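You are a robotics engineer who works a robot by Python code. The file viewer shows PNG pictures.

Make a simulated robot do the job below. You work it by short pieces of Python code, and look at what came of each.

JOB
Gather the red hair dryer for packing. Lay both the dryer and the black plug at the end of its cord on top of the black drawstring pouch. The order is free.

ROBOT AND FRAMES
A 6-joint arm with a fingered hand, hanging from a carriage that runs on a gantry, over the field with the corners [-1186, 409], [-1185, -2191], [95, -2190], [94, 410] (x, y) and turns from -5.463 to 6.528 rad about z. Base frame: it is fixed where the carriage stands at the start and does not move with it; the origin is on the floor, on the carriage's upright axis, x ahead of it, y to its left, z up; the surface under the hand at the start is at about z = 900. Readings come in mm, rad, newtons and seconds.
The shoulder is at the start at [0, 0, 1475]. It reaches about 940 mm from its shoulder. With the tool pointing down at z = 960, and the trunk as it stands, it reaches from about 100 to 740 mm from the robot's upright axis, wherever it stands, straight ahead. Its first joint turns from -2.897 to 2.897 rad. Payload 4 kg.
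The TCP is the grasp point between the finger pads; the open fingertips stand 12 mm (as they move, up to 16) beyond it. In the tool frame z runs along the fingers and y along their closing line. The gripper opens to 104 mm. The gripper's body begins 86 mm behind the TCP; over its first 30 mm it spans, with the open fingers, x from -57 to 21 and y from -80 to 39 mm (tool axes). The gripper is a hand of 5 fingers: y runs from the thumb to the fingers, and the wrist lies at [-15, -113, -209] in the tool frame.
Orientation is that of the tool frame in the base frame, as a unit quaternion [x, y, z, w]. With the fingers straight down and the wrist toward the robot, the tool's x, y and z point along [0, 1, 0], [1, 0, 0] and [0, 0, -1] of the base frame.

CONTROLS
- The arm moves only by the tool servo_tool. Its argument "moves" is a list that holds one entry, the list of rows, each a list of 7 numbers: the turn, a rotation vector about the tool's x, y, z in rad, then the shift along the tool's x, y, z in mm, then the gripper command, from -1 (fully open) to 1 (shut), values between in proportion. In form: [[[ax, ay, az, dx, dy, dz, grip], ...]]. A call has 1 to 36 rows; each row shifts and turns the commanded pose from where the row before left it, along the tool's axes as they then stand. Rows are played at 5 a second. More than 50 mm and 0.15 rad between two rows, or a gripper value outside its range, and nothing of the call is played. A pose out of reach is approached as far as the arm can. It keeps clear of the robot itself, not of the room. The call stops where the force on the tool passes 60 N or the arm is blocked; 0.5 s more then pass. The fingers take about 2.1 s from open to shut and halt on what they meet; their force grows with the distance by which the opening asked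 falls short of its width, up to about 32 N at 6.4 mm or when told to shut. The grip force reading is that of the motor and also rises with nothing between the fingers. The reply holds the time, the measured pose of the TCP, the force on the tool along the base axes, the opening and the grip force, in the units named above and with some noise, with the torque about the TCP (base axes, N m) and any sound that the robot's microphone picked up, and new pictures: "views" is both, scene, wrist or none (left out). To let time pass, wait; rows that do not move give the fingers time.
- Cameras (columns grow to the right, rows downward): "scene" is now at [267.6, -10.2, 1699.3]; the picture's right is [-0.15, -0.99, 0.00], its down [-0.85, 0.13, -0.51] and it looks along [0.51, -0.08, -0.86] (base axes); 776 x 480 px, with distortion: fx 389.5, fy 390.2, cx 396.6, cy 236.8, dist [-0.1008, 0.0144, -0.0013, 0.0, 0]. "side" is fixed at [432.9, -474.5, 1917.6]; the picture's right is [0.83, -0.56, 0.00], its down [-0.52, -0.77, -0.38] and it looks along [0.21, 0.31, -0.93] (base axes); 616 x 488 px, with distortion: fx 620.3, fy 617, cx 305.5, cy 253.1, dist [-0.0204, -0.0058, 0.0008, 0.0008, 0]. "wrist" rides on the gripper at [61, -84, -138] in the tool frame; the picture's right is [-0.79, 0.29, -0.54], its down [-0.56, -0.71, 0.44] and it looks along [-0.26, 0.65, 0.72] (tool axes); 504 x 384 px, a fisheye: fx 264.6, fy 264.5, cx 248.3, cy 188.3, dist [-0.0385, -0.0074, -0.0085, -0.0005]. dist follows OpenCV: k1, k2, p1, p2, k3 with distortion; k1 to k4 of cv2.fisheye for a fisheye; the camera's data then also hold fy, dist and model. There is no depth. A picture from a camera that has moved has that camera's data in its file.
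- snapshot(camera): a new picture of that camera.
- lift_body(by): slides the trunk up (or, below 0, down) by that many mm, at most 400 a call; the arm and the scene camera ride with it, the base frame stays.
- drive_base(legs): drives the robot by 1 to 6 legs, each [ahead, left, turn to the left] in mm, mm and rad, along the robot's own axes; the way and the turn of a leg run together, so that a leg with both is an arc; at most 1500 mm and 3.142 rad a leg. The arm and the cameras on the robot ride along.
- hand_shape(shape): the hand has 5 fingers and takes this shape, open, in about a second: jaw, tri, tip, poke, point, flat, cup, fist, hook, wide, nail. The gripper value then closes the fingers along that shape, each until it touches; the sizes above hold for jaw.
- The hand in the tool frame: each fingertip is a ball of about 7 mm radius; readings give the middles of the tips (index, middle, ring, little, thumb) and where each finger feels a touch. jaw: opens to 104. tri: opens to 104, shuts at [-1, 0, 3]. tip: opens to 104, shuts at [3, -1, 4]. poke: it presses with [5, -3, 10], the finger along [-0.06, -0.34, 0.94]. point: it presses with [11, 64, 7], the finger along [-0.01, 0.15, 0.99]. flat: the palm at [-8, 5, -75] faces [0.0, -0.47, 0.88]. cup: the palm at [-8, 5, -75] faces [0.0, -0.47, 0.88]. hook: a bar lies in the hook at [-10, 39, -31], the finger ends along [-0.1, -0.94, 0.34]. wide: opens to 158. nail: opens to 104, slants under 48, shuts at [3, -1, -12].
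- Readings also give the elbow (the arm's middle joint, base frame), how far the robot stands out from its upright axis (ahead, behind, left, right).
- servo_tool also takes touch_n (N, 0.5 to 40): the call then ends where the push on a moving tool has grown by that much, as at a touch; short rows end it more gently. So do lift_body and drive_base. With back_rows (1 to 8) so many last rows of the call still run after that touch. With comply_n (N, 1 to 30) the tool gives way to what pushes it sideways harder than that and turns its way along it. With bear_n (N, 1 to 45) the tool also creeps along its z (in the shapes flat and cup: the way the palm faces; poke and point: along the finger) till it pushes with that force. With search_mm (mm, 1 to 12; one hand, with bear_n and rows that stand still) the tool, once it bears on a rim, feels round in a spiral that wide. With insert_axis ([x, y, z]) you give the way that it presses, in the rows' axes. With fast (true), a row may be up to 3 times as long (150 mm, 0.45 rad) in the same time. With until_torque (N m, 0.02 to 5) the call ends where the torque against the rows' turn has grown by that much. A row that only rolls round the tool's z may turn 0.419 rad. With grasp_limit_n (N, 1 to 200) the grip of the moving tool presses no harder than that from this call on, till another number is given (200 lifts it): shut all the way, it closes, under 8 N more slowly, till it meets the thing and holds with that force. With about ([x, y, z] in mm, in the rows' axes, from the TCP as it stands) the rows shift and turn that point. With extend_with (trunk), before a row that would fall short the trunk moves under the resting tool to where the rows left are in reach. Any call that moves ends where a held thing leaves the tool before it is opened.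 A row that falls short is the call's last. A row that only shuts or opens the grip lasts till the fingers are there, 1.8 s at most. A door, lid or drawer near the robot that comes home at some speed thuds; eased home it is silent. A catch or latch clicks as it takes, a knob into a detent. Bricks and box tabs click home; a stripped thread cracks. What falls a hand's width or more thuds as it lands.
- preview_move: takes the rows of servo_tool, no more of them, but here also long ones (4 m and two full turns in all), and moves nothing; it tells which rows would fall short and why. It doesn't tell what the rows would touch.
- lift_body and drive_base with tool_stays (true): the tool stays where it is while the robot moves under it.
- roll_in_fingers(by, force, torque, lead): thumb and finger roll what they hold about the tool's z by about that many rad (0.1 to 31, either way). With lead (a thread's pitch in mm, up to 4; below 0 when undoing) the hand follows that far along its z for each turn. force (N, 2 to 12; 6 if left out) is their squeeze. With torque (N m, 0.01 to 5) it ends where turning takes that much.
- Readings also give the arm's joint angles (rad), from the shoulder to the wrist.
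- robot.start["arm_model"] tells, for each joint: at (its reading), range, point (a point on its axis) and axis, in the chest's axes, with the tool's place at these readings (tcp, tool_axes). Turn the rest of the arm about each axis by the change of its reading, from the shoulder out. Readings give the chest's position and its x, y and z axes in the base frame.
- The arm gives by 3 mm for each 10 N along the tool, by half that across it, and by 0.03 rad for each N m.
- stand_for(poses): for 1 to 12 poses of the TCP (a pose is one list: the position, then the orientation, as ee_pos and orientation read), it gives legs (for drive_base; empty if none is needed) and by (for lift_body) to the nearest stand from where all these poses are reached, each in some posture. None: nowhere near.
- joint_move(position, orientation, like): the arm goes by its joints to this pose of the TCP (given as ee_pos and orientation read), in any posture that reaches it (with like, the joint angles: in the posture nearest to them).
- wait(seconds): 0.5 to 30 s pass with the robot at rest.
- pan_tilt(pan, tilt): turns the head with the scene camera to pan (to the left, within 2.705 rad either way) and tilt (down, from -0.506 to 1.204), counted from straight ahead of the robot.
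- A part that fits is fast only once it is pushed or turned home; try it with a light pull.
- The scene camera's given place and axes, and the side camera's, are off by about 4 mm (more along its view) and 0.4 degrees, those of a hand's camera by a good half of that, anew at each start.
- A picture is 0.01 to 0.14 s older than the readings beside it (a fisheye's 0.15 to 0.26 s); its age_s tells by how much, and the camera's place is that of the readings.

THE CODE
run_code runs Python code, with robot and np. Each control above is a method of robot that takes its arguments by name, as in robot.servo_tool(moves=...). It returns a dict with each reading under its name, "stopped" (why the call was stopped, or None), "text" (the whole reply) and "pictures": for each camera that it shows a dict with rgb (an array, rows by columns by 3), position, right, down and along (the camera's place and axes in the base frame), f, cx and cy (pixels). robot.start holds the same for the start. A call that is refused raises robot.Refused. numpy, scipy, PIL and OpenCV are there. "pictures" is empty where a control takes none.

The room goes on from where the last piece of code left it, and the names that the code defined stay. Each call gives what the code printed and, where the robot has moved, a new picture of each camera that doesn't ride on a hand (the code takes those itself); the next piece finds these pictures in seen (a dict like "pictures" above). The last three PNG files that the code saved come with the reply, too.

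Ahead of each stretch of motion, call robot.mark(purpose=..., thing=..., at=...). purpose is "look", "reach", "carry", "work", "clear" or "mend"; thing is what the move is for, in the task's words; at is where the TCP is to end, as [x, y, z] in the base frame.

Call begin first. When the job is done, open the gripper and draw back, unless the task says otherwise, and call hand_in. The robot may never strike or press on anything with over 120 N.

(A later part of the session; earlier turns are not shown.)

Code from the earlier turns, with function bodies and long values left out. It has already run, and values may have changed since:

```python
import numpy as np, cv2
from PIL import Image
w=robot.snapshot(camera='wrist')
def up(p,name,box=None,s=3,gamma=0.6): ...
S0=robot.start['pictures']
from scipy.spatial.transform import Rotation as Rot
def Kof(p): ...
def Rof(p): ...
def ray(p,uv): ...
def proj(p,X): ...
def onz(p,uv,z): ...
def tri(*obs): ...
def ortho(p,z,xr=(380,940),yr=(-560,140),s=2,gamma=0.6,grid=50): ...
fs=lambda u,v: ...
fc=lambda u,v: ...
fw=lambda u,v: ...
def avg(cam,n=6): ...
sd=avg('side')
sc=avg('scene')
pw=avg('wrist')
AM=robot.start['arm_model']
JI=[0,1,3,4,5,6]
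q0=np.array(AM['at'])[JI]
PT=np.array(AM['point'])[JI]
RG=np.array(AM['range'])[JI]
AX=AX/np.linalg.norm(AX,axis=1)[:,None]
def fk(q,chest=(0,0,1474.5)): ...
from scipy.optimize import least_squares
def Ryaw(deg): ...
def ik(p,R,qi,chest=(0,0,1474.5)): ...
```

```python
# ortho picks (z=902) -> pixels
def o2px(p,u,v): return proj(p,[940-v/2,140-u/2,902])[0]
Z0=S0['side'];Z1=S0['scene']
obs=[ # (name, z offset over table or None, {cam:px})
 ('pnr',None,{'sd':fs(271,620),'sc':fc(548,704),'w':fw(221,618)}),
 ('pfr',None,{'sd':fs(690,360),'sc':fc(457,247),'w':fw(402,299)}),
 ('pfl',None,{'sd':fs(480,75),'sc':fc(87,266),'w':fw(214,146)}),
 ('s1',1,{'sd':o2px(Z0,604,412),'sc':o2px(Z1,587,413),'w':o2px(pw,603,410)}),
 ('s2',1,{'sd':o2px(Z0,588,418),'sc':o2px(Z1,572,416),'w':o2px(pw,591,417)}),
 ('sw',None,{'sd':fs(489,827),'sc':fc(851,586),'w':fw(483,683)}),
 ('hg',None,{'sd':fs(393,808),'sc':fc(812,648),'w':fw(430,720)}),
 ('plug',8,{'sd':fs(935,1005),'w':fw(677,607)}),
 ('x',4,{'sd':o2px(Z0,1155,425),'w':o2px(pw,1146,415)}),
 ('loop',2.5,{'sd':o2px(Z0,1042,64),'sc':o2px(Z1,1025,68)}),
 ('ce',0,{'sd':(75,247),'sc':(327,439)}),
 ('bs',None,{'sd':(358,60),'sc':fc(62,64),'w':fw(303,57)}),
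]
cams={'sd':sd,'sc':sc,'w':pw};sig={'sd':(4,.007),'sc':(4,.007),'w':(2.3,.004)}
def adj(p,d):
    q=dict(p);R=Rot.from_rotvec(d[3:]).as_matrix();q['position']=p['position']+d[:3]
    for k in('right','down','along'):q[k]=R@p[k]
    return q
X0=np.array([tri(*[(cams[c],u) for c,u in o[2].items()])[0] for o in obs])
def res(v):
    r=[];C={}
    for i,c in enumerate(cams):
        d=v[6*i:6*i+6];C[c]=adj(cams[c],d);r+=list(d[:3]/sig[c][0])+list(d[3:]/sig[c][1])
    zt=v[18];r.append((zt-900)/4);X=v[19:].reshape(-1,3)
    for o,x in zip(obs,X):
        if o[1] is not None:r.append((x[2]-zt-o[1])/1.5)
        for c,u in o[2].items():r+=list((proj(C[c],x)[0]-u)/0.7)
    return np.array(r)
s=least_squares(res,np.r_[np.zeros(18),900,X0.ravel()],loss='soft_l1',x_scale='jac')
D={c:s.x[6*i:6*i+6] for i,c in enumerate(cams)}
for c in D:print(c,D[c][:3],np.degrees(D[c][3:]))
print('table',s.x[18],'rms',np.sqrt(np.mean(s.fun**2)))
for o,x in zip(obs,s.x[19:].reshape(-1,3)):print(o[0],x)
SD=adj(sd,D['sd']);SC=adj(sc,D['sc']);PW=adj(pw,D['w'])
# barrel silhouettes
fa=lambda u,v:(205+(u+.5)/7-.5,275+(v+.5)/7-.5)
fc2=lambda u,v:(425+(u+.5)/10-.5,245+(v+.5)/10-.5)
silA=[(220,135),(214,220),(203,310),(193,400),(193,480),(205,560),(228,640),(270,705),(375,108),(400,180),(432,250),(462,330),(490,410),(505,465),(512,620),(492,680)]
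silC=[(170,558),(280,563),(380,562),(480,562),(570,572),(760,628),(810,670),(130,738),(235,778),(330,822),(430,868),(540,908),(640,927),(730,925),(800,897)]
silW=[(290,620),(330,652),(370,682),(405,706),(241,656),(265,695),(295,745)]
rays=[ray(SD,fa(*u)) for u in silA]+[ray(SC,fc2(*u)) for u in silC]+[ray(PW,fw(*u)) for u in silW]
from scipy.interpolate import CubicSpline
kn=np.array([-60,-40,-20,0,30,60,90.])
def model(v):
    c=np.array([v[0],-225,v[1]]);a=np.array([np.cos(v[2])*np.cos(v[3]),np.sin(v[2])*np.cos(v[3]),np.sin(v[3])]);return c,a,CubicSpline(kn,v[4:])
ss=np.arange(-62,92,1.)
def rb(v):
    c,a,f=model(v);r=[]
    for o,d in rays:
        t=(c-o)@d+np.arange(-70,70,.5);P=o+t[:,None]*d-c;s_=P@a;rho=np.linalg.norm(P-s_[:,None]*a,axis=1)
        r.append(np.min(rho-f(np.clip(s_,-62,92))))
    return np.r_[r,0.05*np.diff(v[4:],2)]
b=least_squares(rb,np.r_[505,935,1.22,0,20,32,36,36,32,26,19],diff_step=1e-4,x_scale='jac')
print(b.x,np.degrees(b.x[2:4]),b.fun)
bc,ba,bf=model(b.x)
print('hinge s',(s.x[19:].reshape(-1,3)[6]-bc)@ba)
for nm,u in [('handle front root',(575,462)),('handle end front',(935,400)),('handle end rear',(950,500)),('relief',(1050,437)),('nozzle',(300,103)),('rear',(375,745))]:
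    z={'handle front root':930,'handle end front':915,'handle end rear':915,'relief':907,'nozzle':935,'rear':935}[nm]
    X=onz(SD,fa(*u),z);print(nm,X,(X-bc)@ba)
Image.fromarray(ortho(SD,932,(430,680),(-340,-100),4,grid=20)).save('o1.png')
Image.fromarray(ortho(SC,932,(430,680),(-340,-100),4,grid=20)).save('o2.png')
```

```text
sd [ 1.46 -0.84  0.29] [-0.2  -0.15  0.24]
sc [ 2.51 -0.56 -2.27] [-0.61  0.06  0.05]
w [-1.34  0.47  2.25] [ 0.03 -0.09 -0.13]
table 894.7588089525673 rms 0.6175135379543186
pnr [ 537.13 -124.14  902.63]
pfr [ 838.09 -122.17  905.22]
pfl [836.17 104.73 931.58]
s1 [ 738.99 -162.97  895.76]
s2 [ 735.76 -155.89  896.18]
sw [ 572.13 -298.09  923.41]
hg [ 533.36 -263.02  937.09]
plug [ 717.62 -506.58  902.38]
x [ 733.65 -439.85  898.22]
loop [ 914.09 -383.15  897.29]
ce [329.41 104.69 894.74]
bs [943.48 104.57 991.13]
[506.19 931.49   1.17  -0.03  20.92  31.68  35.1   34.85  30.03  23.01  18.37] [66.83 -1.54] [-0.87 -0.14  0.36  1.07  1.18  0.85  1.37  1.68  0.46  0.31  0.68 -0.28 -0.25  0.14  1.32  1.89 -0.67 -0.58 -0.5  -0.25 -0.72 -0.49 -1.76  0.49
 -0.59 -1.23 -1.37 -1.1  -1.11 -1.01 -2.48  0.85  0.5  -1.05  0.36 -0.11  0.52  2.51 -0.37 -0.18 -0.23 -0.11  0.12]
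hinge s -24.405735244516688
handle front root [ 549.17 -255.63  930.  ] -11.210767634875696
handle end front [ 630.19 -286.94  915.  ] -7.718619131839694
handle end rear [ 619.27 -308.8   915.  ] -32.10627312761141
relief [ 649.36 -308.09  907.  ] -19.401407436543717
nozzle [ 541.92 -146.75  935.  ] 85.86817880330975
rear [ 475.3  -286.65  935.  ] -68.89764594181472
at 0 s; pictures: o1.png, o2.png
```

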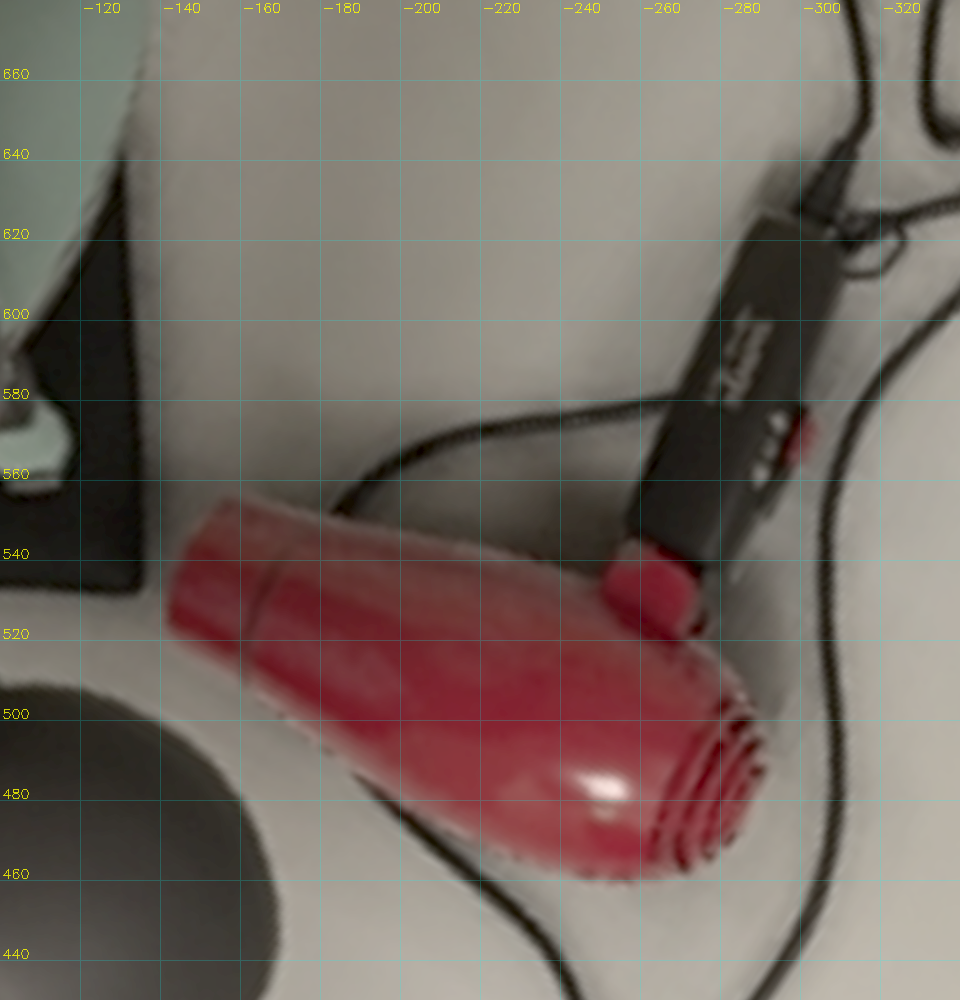

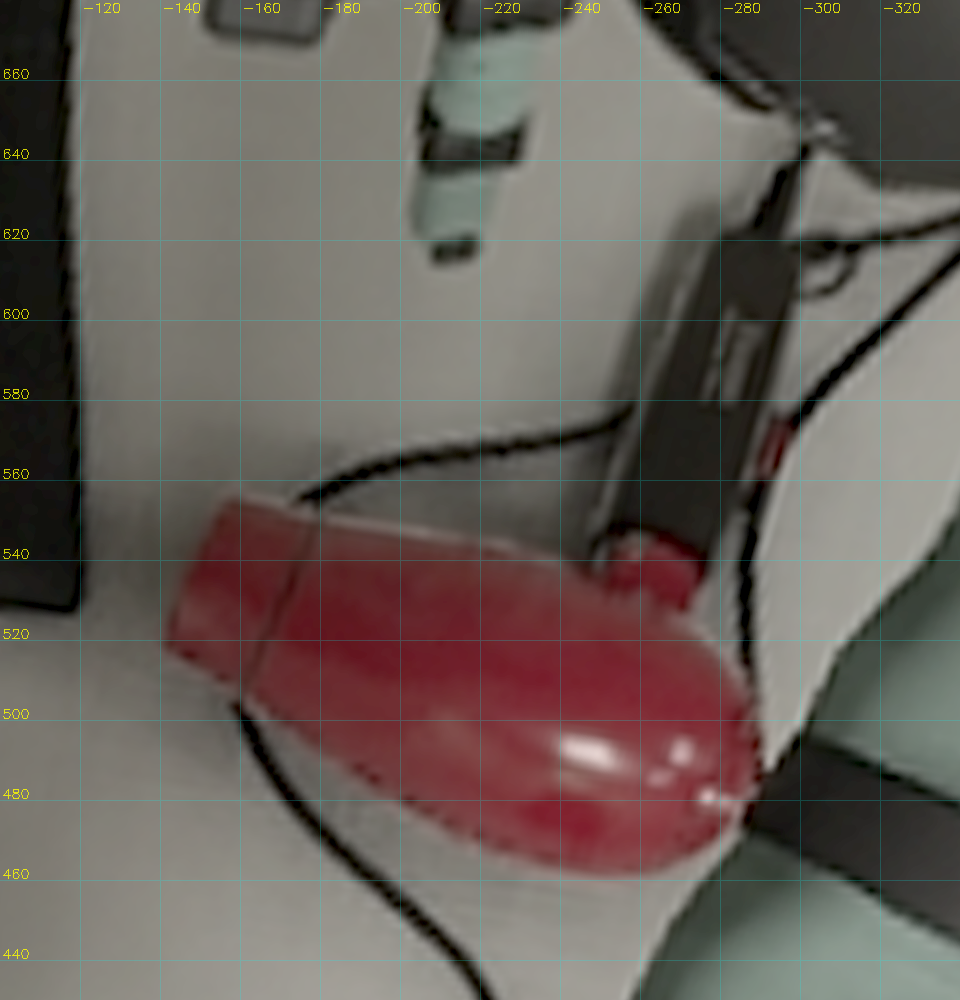

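```python
from scipy.spatial.transform import Slerp
from scipy.interpolate import PchipInterpolator
last=robot.start
def show(r):
    global last; last=r
    print({k:r.get(k) for k in('stopped','time','ee_pos','orientation','contact_force','torque','gripper_width','gripper_force','joint angles','elbow','robot x, y, heading','chest position')})
    print([l for l in r['text'].split('\n') if any(w in l for w in('finger','touch','sound','stop','short','heard'))])
def cur(): return np.array(last['ee_pos'],float),Rot.from_quat(last['orientation']).as_matrix()
def rows_for(wps,g0,n,start=None,ease=True):
    """smooth path through waypoints (pos,R,grip) in n rows"""
    p0,R0=start if start else cur()
    P=np.array([p0]+[w[0] for w in wps],float);Rs=Rot.from_matrix([R0]+[w[1] for w in wps]);G=[g0]+[w[2] for w in wps]
    seg=[max(np.linalg.norm(P[i+1]-P[i]),250*(Rs[i].inv()*Rs[i+1]).magnitude(),1e-3) for i in range(len(wps))]
    u=np.r_[0,np.cumsum(seg)]/sum(seg);u[-1]=1
    t=np.arange(1,n+1)/n
    if ease: t=0.35*t+0.65*(3*t*t-2*t**3)
    t=np.clip(t,0,1)
    Pi=PchipInterpolator(u,P)(t);Ri=Slerp(u,Rs)(t).as_matrix();Gi=np.interp(t,u,G)
    rows=[];p,R=p0,R0
    for a,b,g in zip(Pi,Ri,Gi):
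        rows.append([float(x) for x in np.r_[Rot.from_matrix(R.T@b).as_rotvec(),R.T@(a-p),g]]);p,R=a,b
    return rows
G1=bc+13*ba;print(G1)
hov=np.array([G1[0],G1[1],1005])
rows=rows_for([(np.array([530,-204,1060]),Ryaw(-19),-1),(hov,Ryaw(-23),-1)],-1,8)
print(robot.preview_move(moves=[rows])['text'])
robot.mark(purpose='reach',thing='red hair dryer',at=[float(G1[0]),float(G1[1]),929.])
show(robot.hand_shape(shape='tri'))
r=robot.servo_tool(moves=[rows],views='none');show(r)
w1=avg('wrist',4);up(w1,'w.png',s=2.5)
```

```text
[ 511.3  -213.05  931.14]
every row is in reach
fingertips at the last pose, as now bent (base frame): [[569.0, -226.0, 1003.0], [562.0, -246.0, 1002.0], [554.0, -265.0, 1006.0], [541.0, -286.0, 1024.0], [457.0, -190.0, 1004.0]]
{'stopped': None, 'time': 0.9, 'ee_pos': [604.6, -168.3, 1105.2], 'orientation': [0.707, 0.707, 0.0, -0.001], 'contact_force': [-0.6, 0.0, -0.5], 'torque': [-0.01, -0.01, 0.02], 'gripper_width': 103.7, 'gripper_force': 0.1, 'joint angles': [0.504, 0.719, 0.0, 1.382, -1.398, -1.271, 0.974], 'elbow': [240.3, -134.5, 1213.5], 'robot x, y, heading': [0.5, 2.1, 0.001], 'chest position': [0.6, -0.9, 1474.5]}
['fingertips: [[11.6, 57.8, 2.5], [-9.9, 58.8, 3.9], [-26.7, -7.1, -49.8], [-42.3, -10.1, -55.1], [0.2, -58.7, 1.7]]']
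{'stopped': None, 'time': 3.1, 'ee_pos': [509.5, -213.5, 1004.5], 'orientation': [0.833, 0.553, 0.0, 0.002], 'contact_force': [-0.7, 0.2, 0.6], 'torque': [0.03, -0.01, -0.02], 'gripper_width': 103.7, 'gripper_force': 0.0, 'joint angles': [0.45, 0.246, 0.0, 1.733, -0.131, -1.33, 0.084], 'elbow': [114.2, -57.2, 1119.4], 'robot x, y, heading': [0.5, 2.1, 0.001], 'chest position': [0.7, -1.0, 1474.5]}
['fingertips: [[11.6, 57.8, 2.5], [-9.9, 58.8, 3.9], [-26.5, -6.9, -54.6], [-41.4, -10.5, -61.2], [-0.4, -60.2, 2.9]]']
at 3 s; pictures: scene, side, w.png
```

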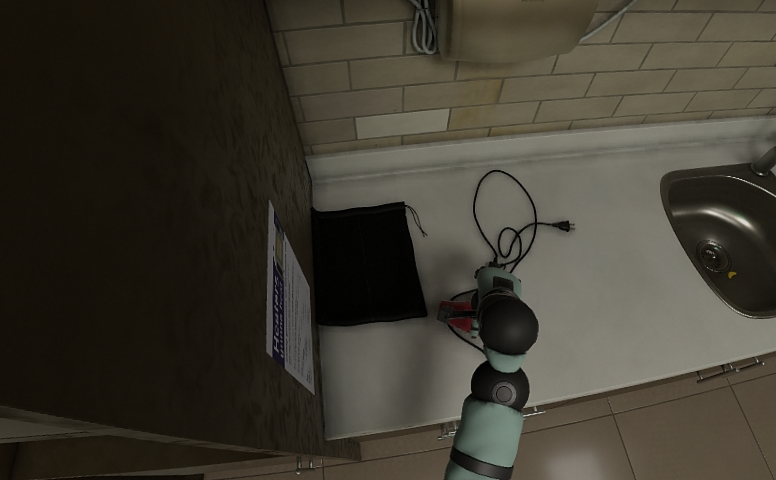

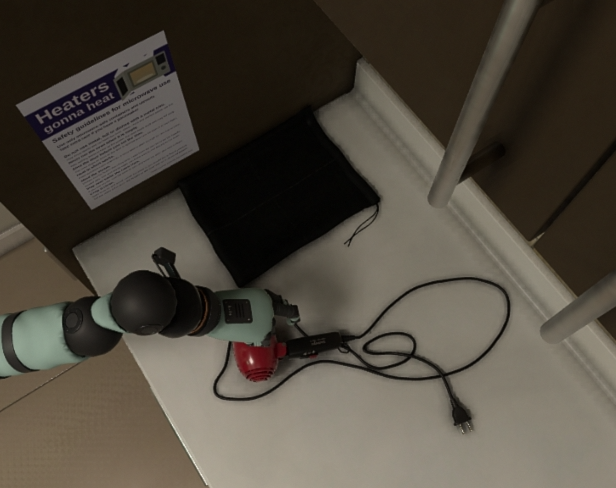

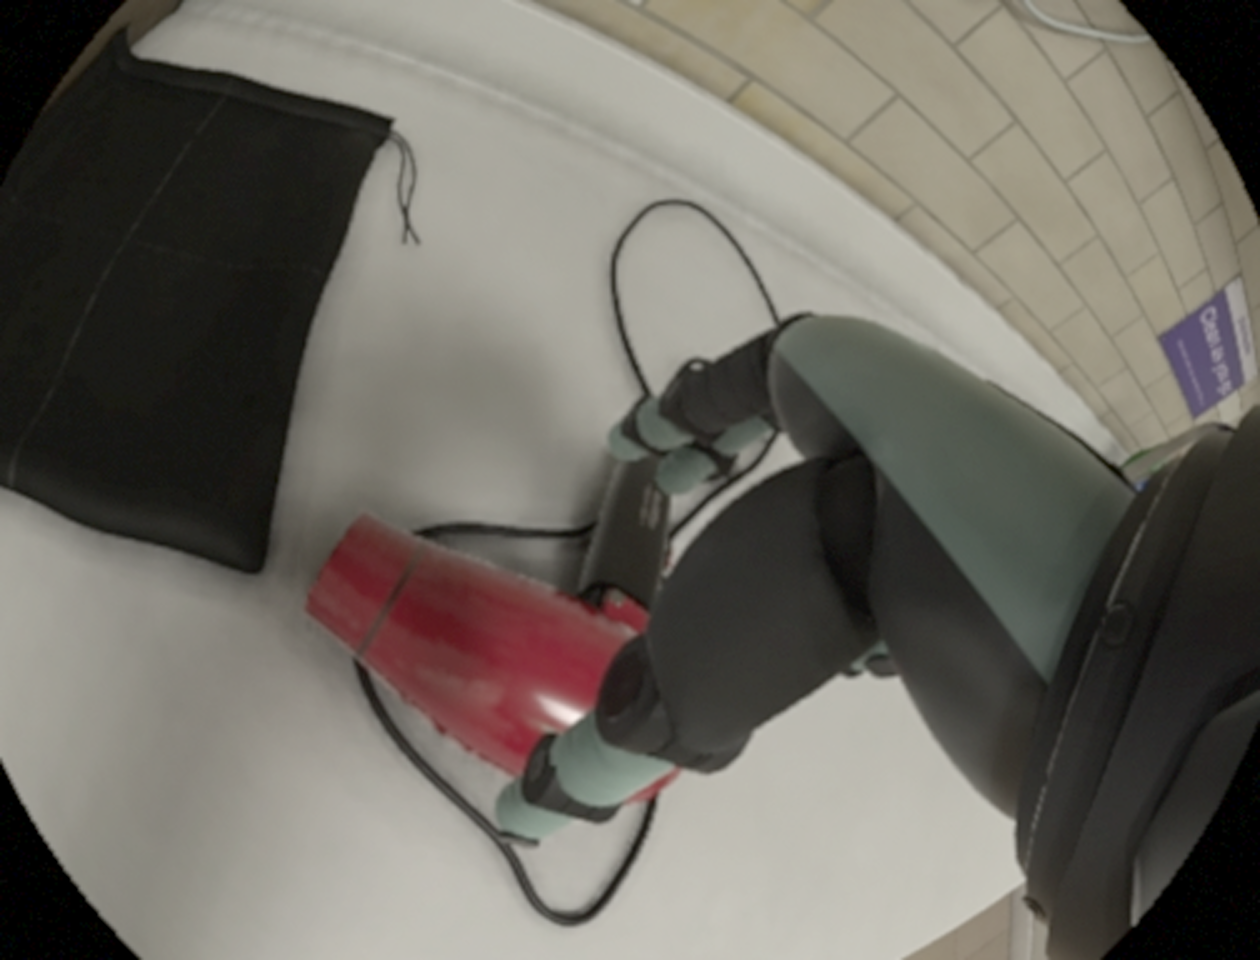

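```python
f25=lambda u,v:((u+.5)/2.5-.5,(v+.5)/2.5-.5)
print('pnr',tri((pw,fw(221,618)),(w1,f25(260,572)),(SD,fs(271,620))))
print('s1',tri((pw,obs[3][2]['w']),(w1,f25(420,243)),(SD,obs[3][2]['sd'])), tri((pw,obs[3][2]['w']),(w1,f25(420,243))))
silW1=[(366,514),(425,539),(490,563),(555,590),(306,607),(358,655),(410,700),(470,750),(510,775)]
rays=[ray(SD,fa(*u)) for u in silA]+[ray(SC,fc2(*u)) for u in silC]+[ray(PW,fw(*u)) for u in silW]+2*[ray(w1,f25(*u)) for u in silW1]
b2=least_squares(rb,b.x,diff_step=1e-4,x_scale='jac');print(b2.x,np.degrees(b2.x[2:4]),b2.fun[-23:-5])
bc,ba,bf=model(b2.x)
for z in(915,920,925,930):
    X=onz(w1,f25(580,585),z);print('handle edge',X,(X-bc)@ba)
def draw(p,pts,name,s=2.5,box=None,gamma=0.6):
    im=p['rgb'];o=np.array([0,0])
    if box: im=im[box[1]:box[3],box[0]:box[2]];o=np.array(box[:2])
    im=cv2.resize((255*(im/255.)**gamma).astype(np.uint8),None,fx=s,fy=s,interpolation=cv2.INTER_CUBIC)
    for X,col in pts:
        for u in proj(p,X): cv2.circle(im,tuple(((u-o+.5)*s-.5).round().astype(int).tolist()),2,col,-1)
    Image.fromarray(im).save(name)
n1=np.cross(ba,[0,0,1]);n1/=np.linalg.norm(n1);n2=np.cross(ba,n1)
ring=[bc+s_*ba+bf(s_)*(np.cos(t)*n1+np.sin(t)*n2) for s_ in(-20,13,60,86) for t in np.arange(0,6.28,.15)]
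p,R=cur();tips=np.array(last['fingertips'])
draw(w1,[(ring,(0,255,0)),(p+tips@R.T,(255,255,0)),(np.r_[G1[:2],930]+tips[[0,1,4]]@R.T,(0,255,255))],'w.png',4,(100,140,380,384))
```

```text
pnr (array([ 537.2, -125. ,  903.4]), [0.6, 1.2, 0.6])
s1 (array([ 738.2, -163.5,  897.4]), [1.3, 1.2, 0.1]) (array([ 737.4, -163.3,  898.3]), [1.3, 1.3])
[506.27 932.19   1.17  -0.02  21.12  31.63  35.03  34.38  29.61  22.88  18.25] [66.88 -1.24] [-0.03  0.11  0.04 -0.41 -0.08 -0.25 -1.31 -0.75 -0.7  -0.03  0.11  0.04 -0.41 -0.08 -0.25 -1.31 -0.75 -0.7 ]
handle edge [ 554.22 -256.4   915.  ] -9.674426780036105
handle edge [ 552.1 -253.5  920. ] -7.952350877065695
handle edge [ 549.98 -250.6   925.  ] -6.230274974095282
handle edge [ 547.86 -247.71  930.  ] -4.508199071124866
at 3 s; pictures: w.png
```

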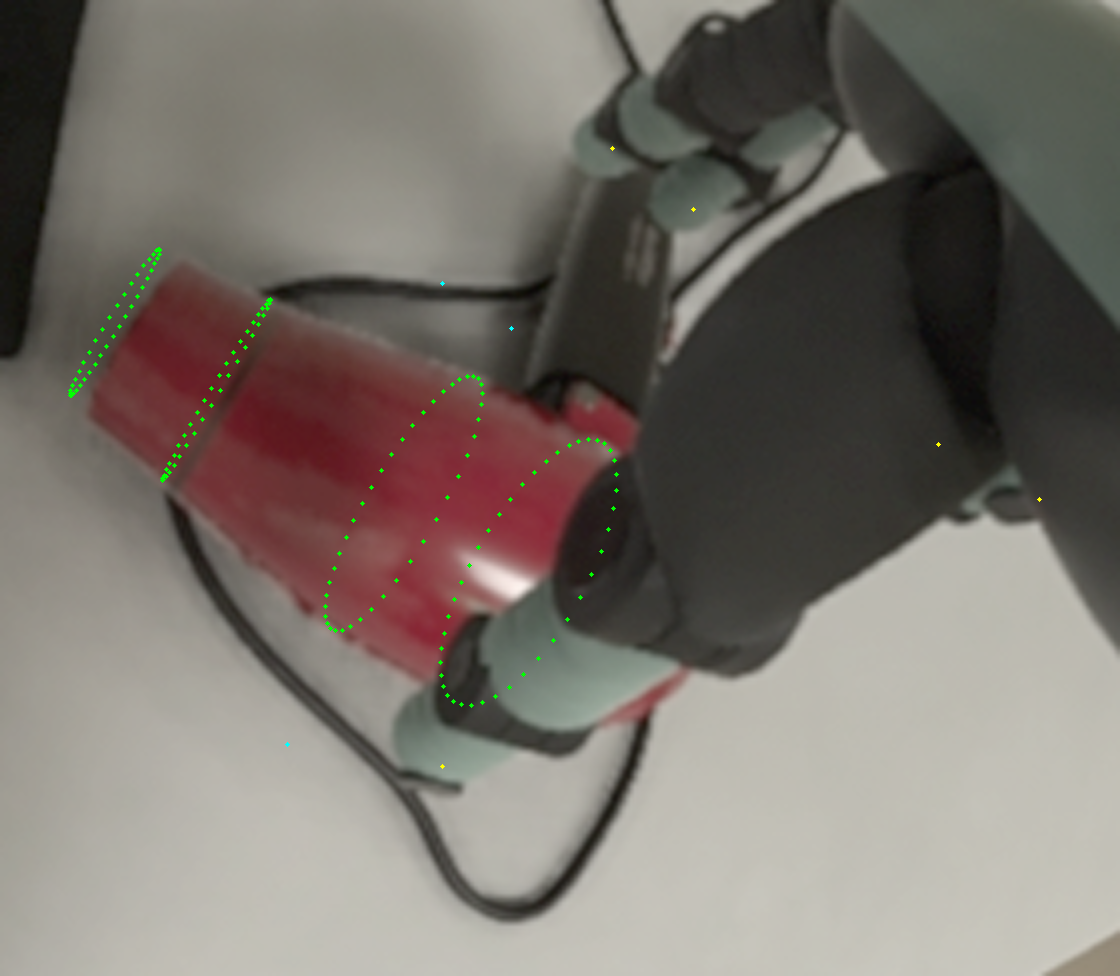

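```python
G1=bc+15*ba;G1[2]=928;print(G1)
robot.mark(purpose='reach',thing='red hair dryer',at=G1.tolist())
rows=rows_for([(np.r_[G1[:2],970],Ryaw(-23),-1),(G1,Ryaw(-23),-1)],-1,8,ease=False)
r=robot.servo_tool(moves=[rows],touch_n=4,views='none');show(r)
print(r['text'])
w2=avg('wrist',3);up(w2,'w.png',s=2.5)
```

```text
[ 512.15 -211.21  928.  ]
{'stopped': "stopped in row 8: the force on the tool changed by as much as was asked; the commanded pose now lies on the row's line, as far along as the tool got", 'time': 6.8, 'ee_pos': [514.6, -212.7, 938.2], 'orientation': [0.835, 0.55, -0.001, 0.003], 'contact_force': [-0.3, 0.7, 1.8], 'torque': [-0.09, 0.01, -0.04], 'gripper_width': 103.7, 'gripper_force': 0.0, 'joint angles': [0.421, 0.218, 0.0, 1.564, -0.014, -1.133, -0.002], 'elbow': [107.7, -47.9, 1117.3], 'robot x, y, heading': [0.5, 2.1, 0.001], 'chest position': [0.7, -0.9, 1474.5]}
['fingertips: [[11.6, 57.8, 2.5], [-9.9, 58.8, 3.9], [-26.5, -6.9, -54.6], [-41.4, -10.5, -61.2], [-0.4, -60.2, 2.9]]', 'touch: [-, -, [-26.5, -0.2, -30.7], -, -]', "stopped in row 8: the force on the tool changed by as much as was asked; the commanded pose now lies on the row's line, as far along as the tool got"]
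time: 6.8
ee_pos: [514.6, -212.7, 938.2]
orientation: [0.835, 0.55, -0.001, 0.003]
contact_force: [-0.3, 0.7, 1.8]
torque: [-0.09, 0.01, -0.04]
gripper_width: 103.7
gripper_force: 0.0
shape: tri
fingertips: [[11.6, 57.8, 2.5], [-9.9, 58.8, 3.9], [-26.5, -6.9, -54.6], [-41.4, -10.5, -61.2], [-0.4, -60.2, 2.9]]
touch: [-, -, [-26.5, -0.2, -30.7], -, -]
joint angles: [0.421, 0.218, 0.0, 1.564, -0.014, -1.133, -0.002]
elbow: [107.7, -47.9, 1117.3]
joints allow a turn about the tool's z of: [0.0, -1.396]
trunk travel left (down, up): [-425.0, 173.0]
robot x, y, heading: [0.5, 2.1, 0.001]
stands out: [584.0, 94.0, 94.0, 278.0]
chest position: [0.7, -0.9, 1474.5]
chest axes: [[1.0, 0.0, 0.0001], [0.0, 1.0, 0.0], [-0.0001, 0.0, 1.0]]
head pan, tilt: [-0.15, 1.031]
stopped in row 8: the force on the tool changed by as much as was asked; the commanded pose now lies on the row's line, as far along as the tool got
at 7 s; pictures: scene, side, w.png
```

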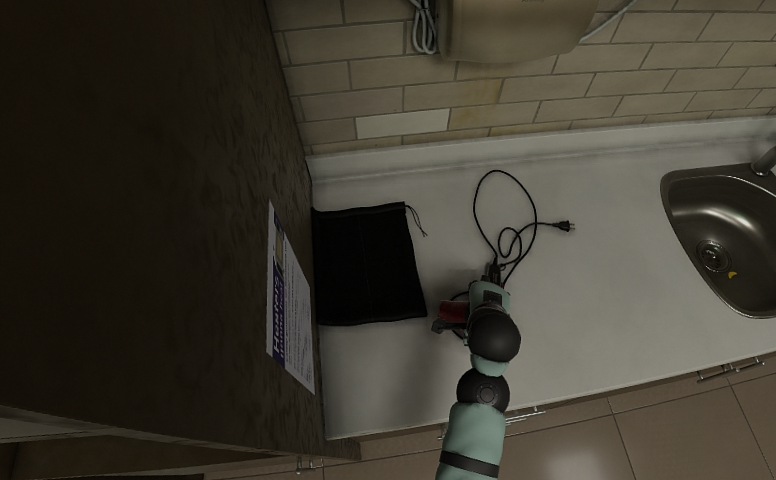

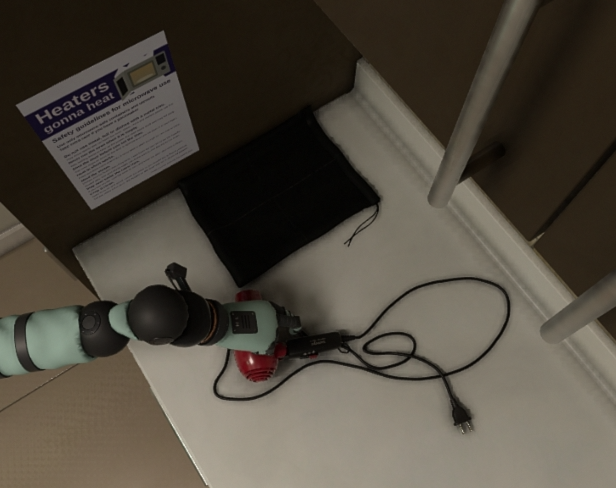

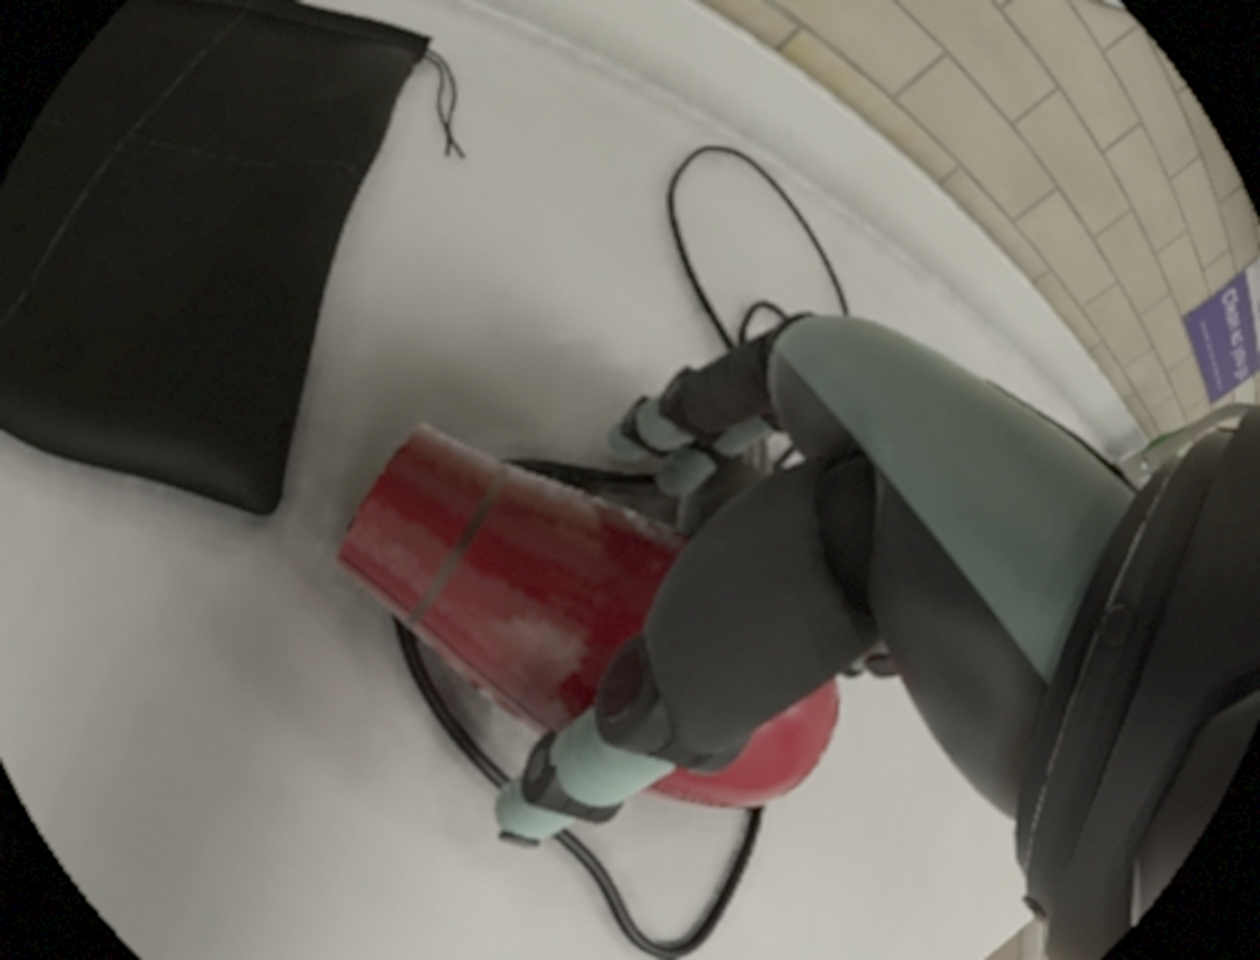

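```python
robot.mark(purpose='reach',thing='red hair dryer',at=[512.5,-211.5,938.])
r=robot.servo_tool(moves=[[[0,0,0,0,-2.2,0,-0.6],[0,0,0,0,0,0,1],[0,0,0,0,0,0,1],[0,0,0,0,0,0,1]]],grasp_limit_n=28,views='none');show(r)
w3=avg('wrist',3);up(w3,'w.png',s=2.5)
```

```text
{'stopped': None, 'time': 9.5, 'ee_pos': [511.8, -209.5, 937.3], 'orientation': [0.835, 0.55, -0.001, 0.001], 'contact_force': [0.2, 1.2, 0.7], 'torque': [0.01, 0.03, -0.01], 'gripper_width': 57.6, 'gripper_force': 28.2, 'joint angles': [0.422, 0.209, 0.0, 1.576, -0.017, -1.136, 0.003], 'elbow': [104.7, -45.8, 1114.7], 'robot x, y, heading': [0.5, 2.1, 0.001], 'chest position': [0.7, -0.8, 1474.5]}
['fingertips: [[8.4, 31.6, 4.4], [-10.4, 34.7, 4.1], [-26.1, -7.1, -59.7], [-42.7, -10.3, -65.1], [0.4, -40.6, 2.7]]', 'touch: [[7.8, 28.2, 3.9], [-9.4, 30.9, 4.1], -, -, [-1.0, -35.1, 2.9]]']
at 9 s; pictures: scene, side, w.png
```

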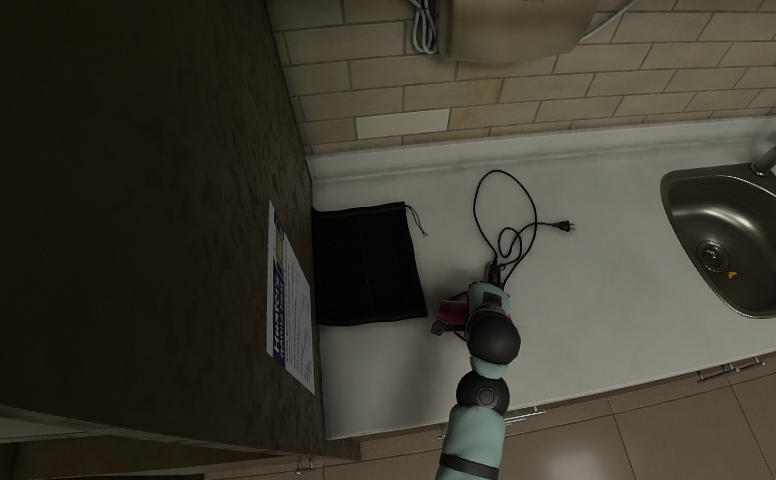

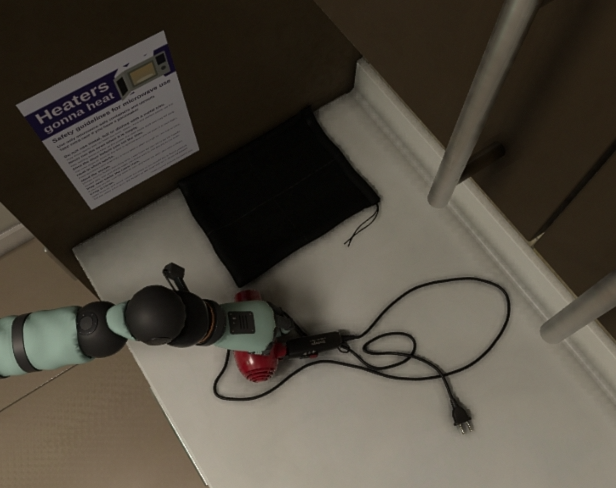

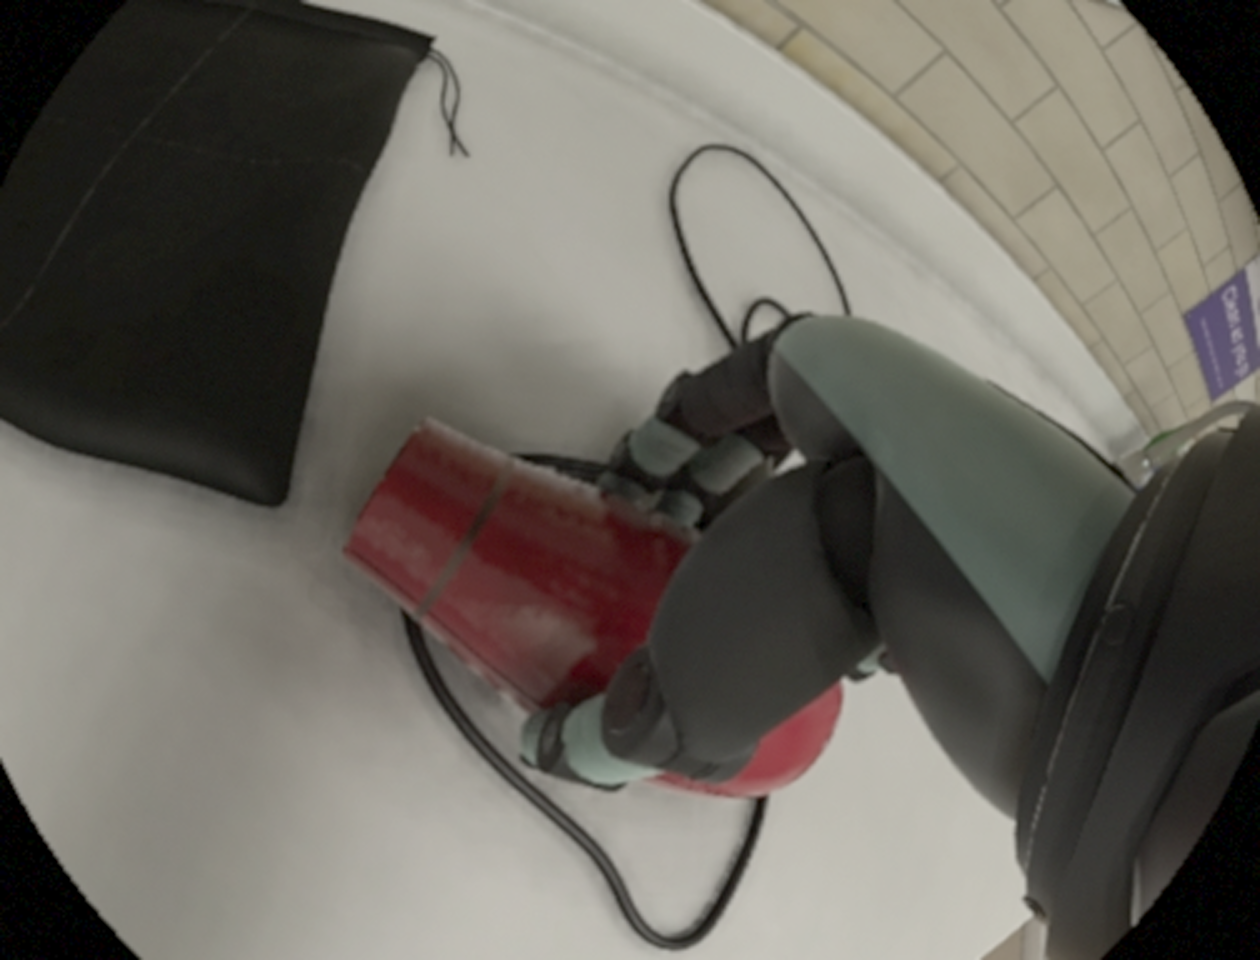

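```python
robot.mark(purpose='carry',thing='red hair dryer',at=[680.,-15.,945.])
r=robot.servo_tool(moves=[[[0,0,0,0,0,-d,1] for d in(5,8,11,13,13)]],views='none');show(r)
w4=avg('wrist',3);up(w4,'w.png',s=2.5)
s4=avg('side',3);up(s4,'side.png',(150,80,550,460),3)
```

```text
{'stopped': None, 'time': 11.0, 'ee_pos': [511.0, -209.3, 986.3], 'orientation': [0.836, 0.549, 0.0, -0.002], 'contact_force': [-0.5, 0.2, -2.8], 'torque': [0.1, 0.01, 0.04], 'gripper_width': 53.9, 'gripper_force': 28.1, 'joint angles': [0.428, 0.232, 0.0, 1.696, -0.047, -1.285, 0.03], 'elbow': [110.8, -52.8, 1118.5], 'robot x, y, heading': [0.5, 2.1, 0.001], 'chest position': [0.4, -0.9, 1474.5]}
['fingertips: [[8.4, 31.6, 4.4], [-9.9, 35.5, 4.4], [-27.1, -5.1, -65.0], [-42.7, -8.5, -70.0], [0.4, -40.6, 2.7]]', 'touch: [[8.5, 28.3, 3.8], [-10.3, 31.3, 4.5], -, -, [-0.8, -35.9, 3.2]]']
at 11 s; pictures: scene, side, w.png, side.png
```

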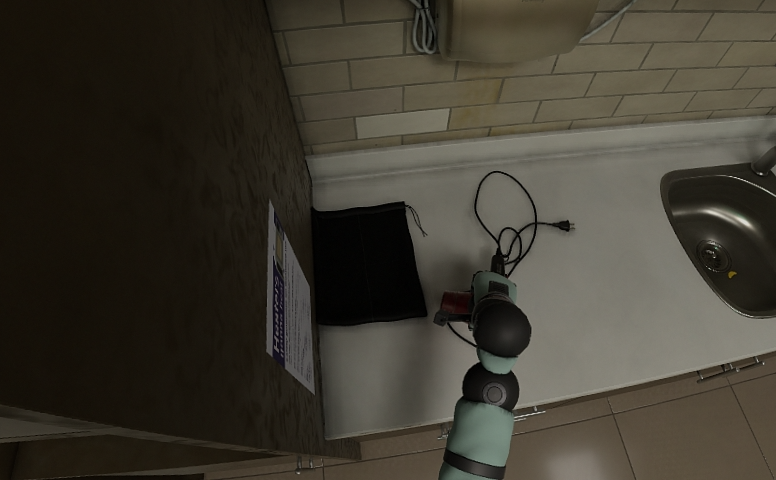

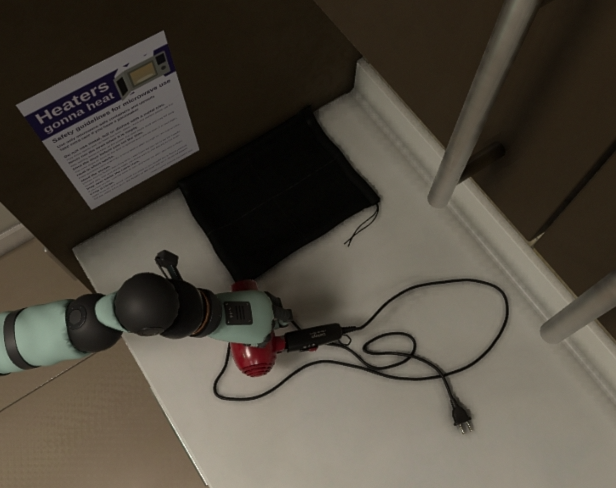

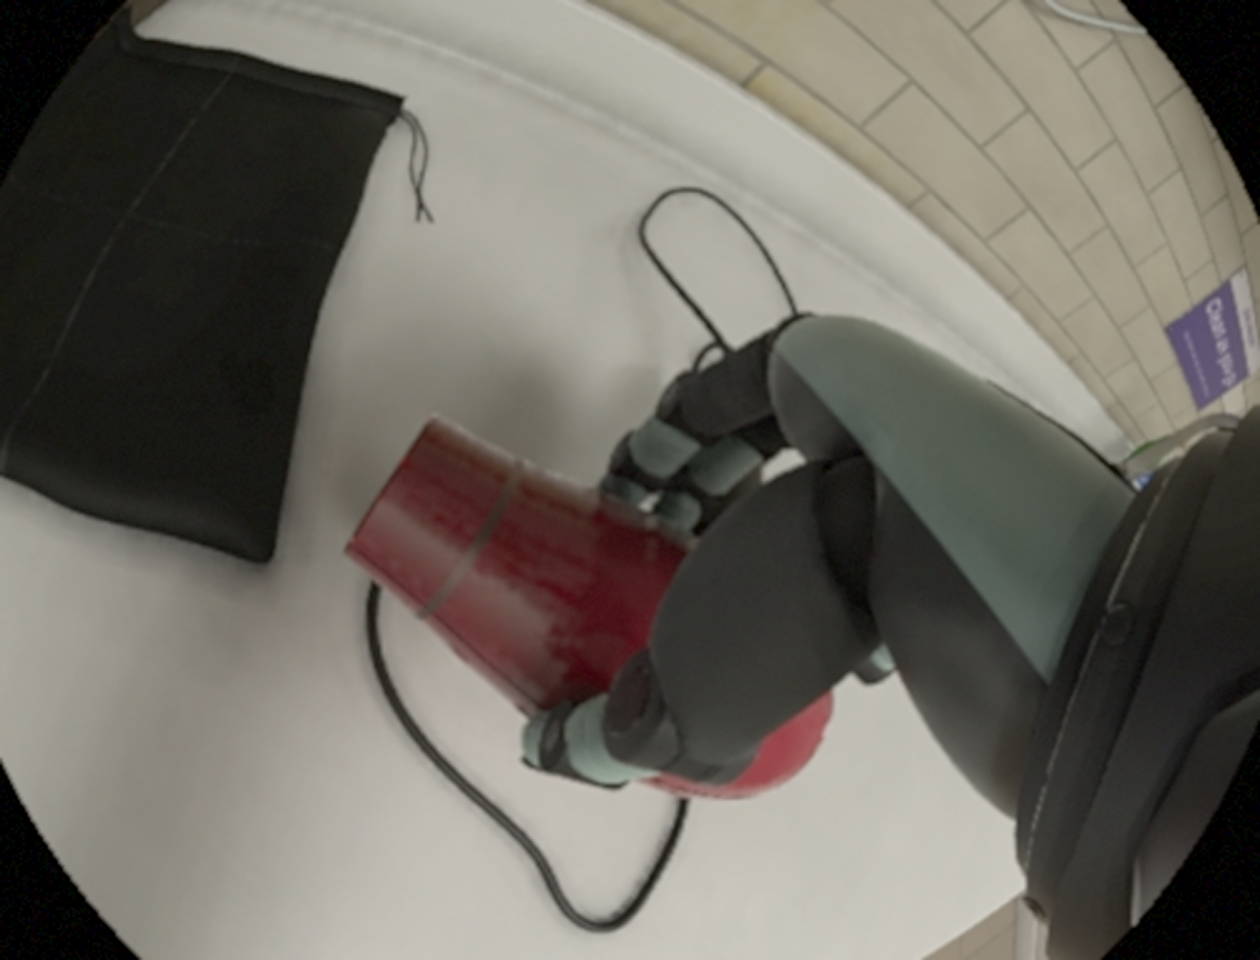

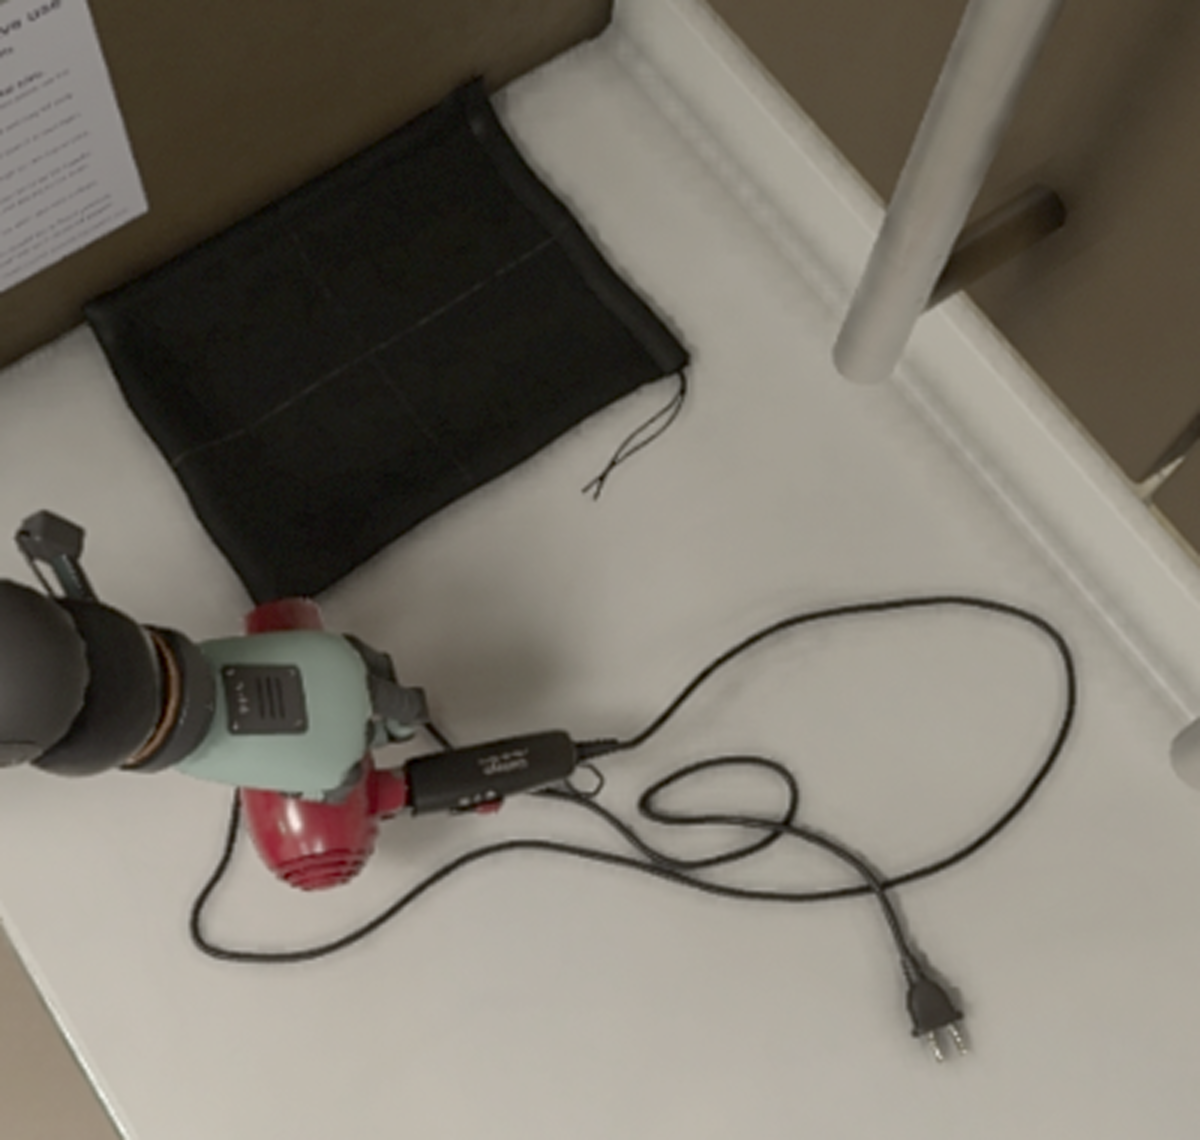

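```python
rng=np.random.default_rng(0)
def margin(q): return np.min(np.minimum(q-RG[:,0],RG[:,1]-q))
qn=np.array([0,0.6,1.0,0,-0.9,0])
for base in [(90,-250),(90,-400),(90,-500)]:
  for dz in (0,-150,100):
    ch=np.array([base[0],base[1],1474.5+dz])
    out=[]
    for P in [(717,-507,905),(590,-30,915),(740,-55,915)]:
        P=np.array(P,float);rad=np.degrees(np.arctan2(P[1]-base[1],P[0]-base[0]))
        qs=qn.copy();qs[0]=-np.radians(rad)
        q,e=ik(P,Ryaw(rad),qs,ch)
        if e>1: out.append('none');continue
        lim=[]
        for sg in(-1,1):
            qq=q;y=rad
            while abs(y-rad)<180:
                q2,e=ik(P,Ryaw(y+5*sg),qq,ch)
                if e>1:break
                qq=q2;y+=5*sg
            lim.append(round(y))
        out.append(lim)
    print(base,dz,out)
```

```text
(90, -250) 0 [[-62, 8], [-71, 104], [-28, 52]]
(90, -250) -150 [[-87, 33], [19, 24], [-48, 72]]
(90, -250) 100 ['none', [-46, 84], 'none']
(90, -400) 0 [[-70, 40], [-28, 92], 'none']
(90, -400) -150 [[-55, 60], [2, 82], [-17, 63]]
(90, -400) 100 [[-35, 0], [-3, 62], 'none']
(90, -500) 0 [[-66, 49], [3, 73], 'none']
(90, -500) -150 [[-41, 69], [-22, 98], [24, 34]]
(90, -500) 100 [[-31, 19], 'none', 'none']
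at 11 s; pictures: none, as the robot has not moved
```

```python
T1=np.array([680,-6,947.])
rows=rows_for([(np.array([545,-160,1010]),Ryaw(-18),1),(np.array([650,-35,1008]),Ryaw(-2),1),(np.array([680,-6,968]),Ryaw(2),1)],1,17)
pv=robot.preview_move(moves=[rows]);print(pv['text'])
print(np.linalg.norm(np.array(rows)[:,3:6],axis=1))
robot.mark(purpose='carry',thing='red hair dryer',at=T1.tolist())
r=robot.servo_tool(moves=[rows],views='none');show(r)
w5=avg('wrist',3);up(w5,'w.png',s=2.5)
s5=adj(avg('side',3),D['sd']);Image.fromarray(ortho(s5,900,(380,960),(-560,140))).save('o1.png')
```

```text
every row is in reach
fingertips at the last pose, as now bent (base frame): [[712.0, 3.0, 965.0], [716.0, -15.0, 965.0], [676.0, -33.0, 1034.0], [674.0, -49.0, 1039.0], [640.0, -8.0, 966.0]]
[ 8.01 11.64 14.59 16.52 17.8  20.12 22.18 23.38 23.56 22.7  20.89 18.32 15.39 15.55 15.53 12.8   8.63]
{'stopped': None, 'time': 14.8, 'ee_pos': [678.8, -7.3, 969.0], 'orientation': [0.695, 0.719, 0.002, 0.001], 'contact_force': [-0.4, 0.0, -3.0], 'torque': [0.02, 0.04, -0.1], 'gripper_width': 53.6, 'gripper_force': 28.4, 'joint angles': [0.059, 0.592, 0.0, 1.073, -0.11, -1.014, 0.017], 'elbow': [238.1, -13.7, 1186.8], 'robot x, y, heading': [0.5, 2.1, 0.001], 'chest position': [0.3, -1.0, 1474.5]}
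['fingertips: [[8.4, 31.6, 4.4], [-9.9, 35.5, 4.4], [-26.4, -4.1, -65.8], [-42.8, -6.5, -71.0], [0.6, -39.8, 3.4]]', 'touch: [[7.8, 27.6, 4.2], [-10.1, 31.0, 4.8], -, -, [0.7, -36.5, 3.1]]']
at 15 s; pictures: scene, side, w.png, o1.png
```

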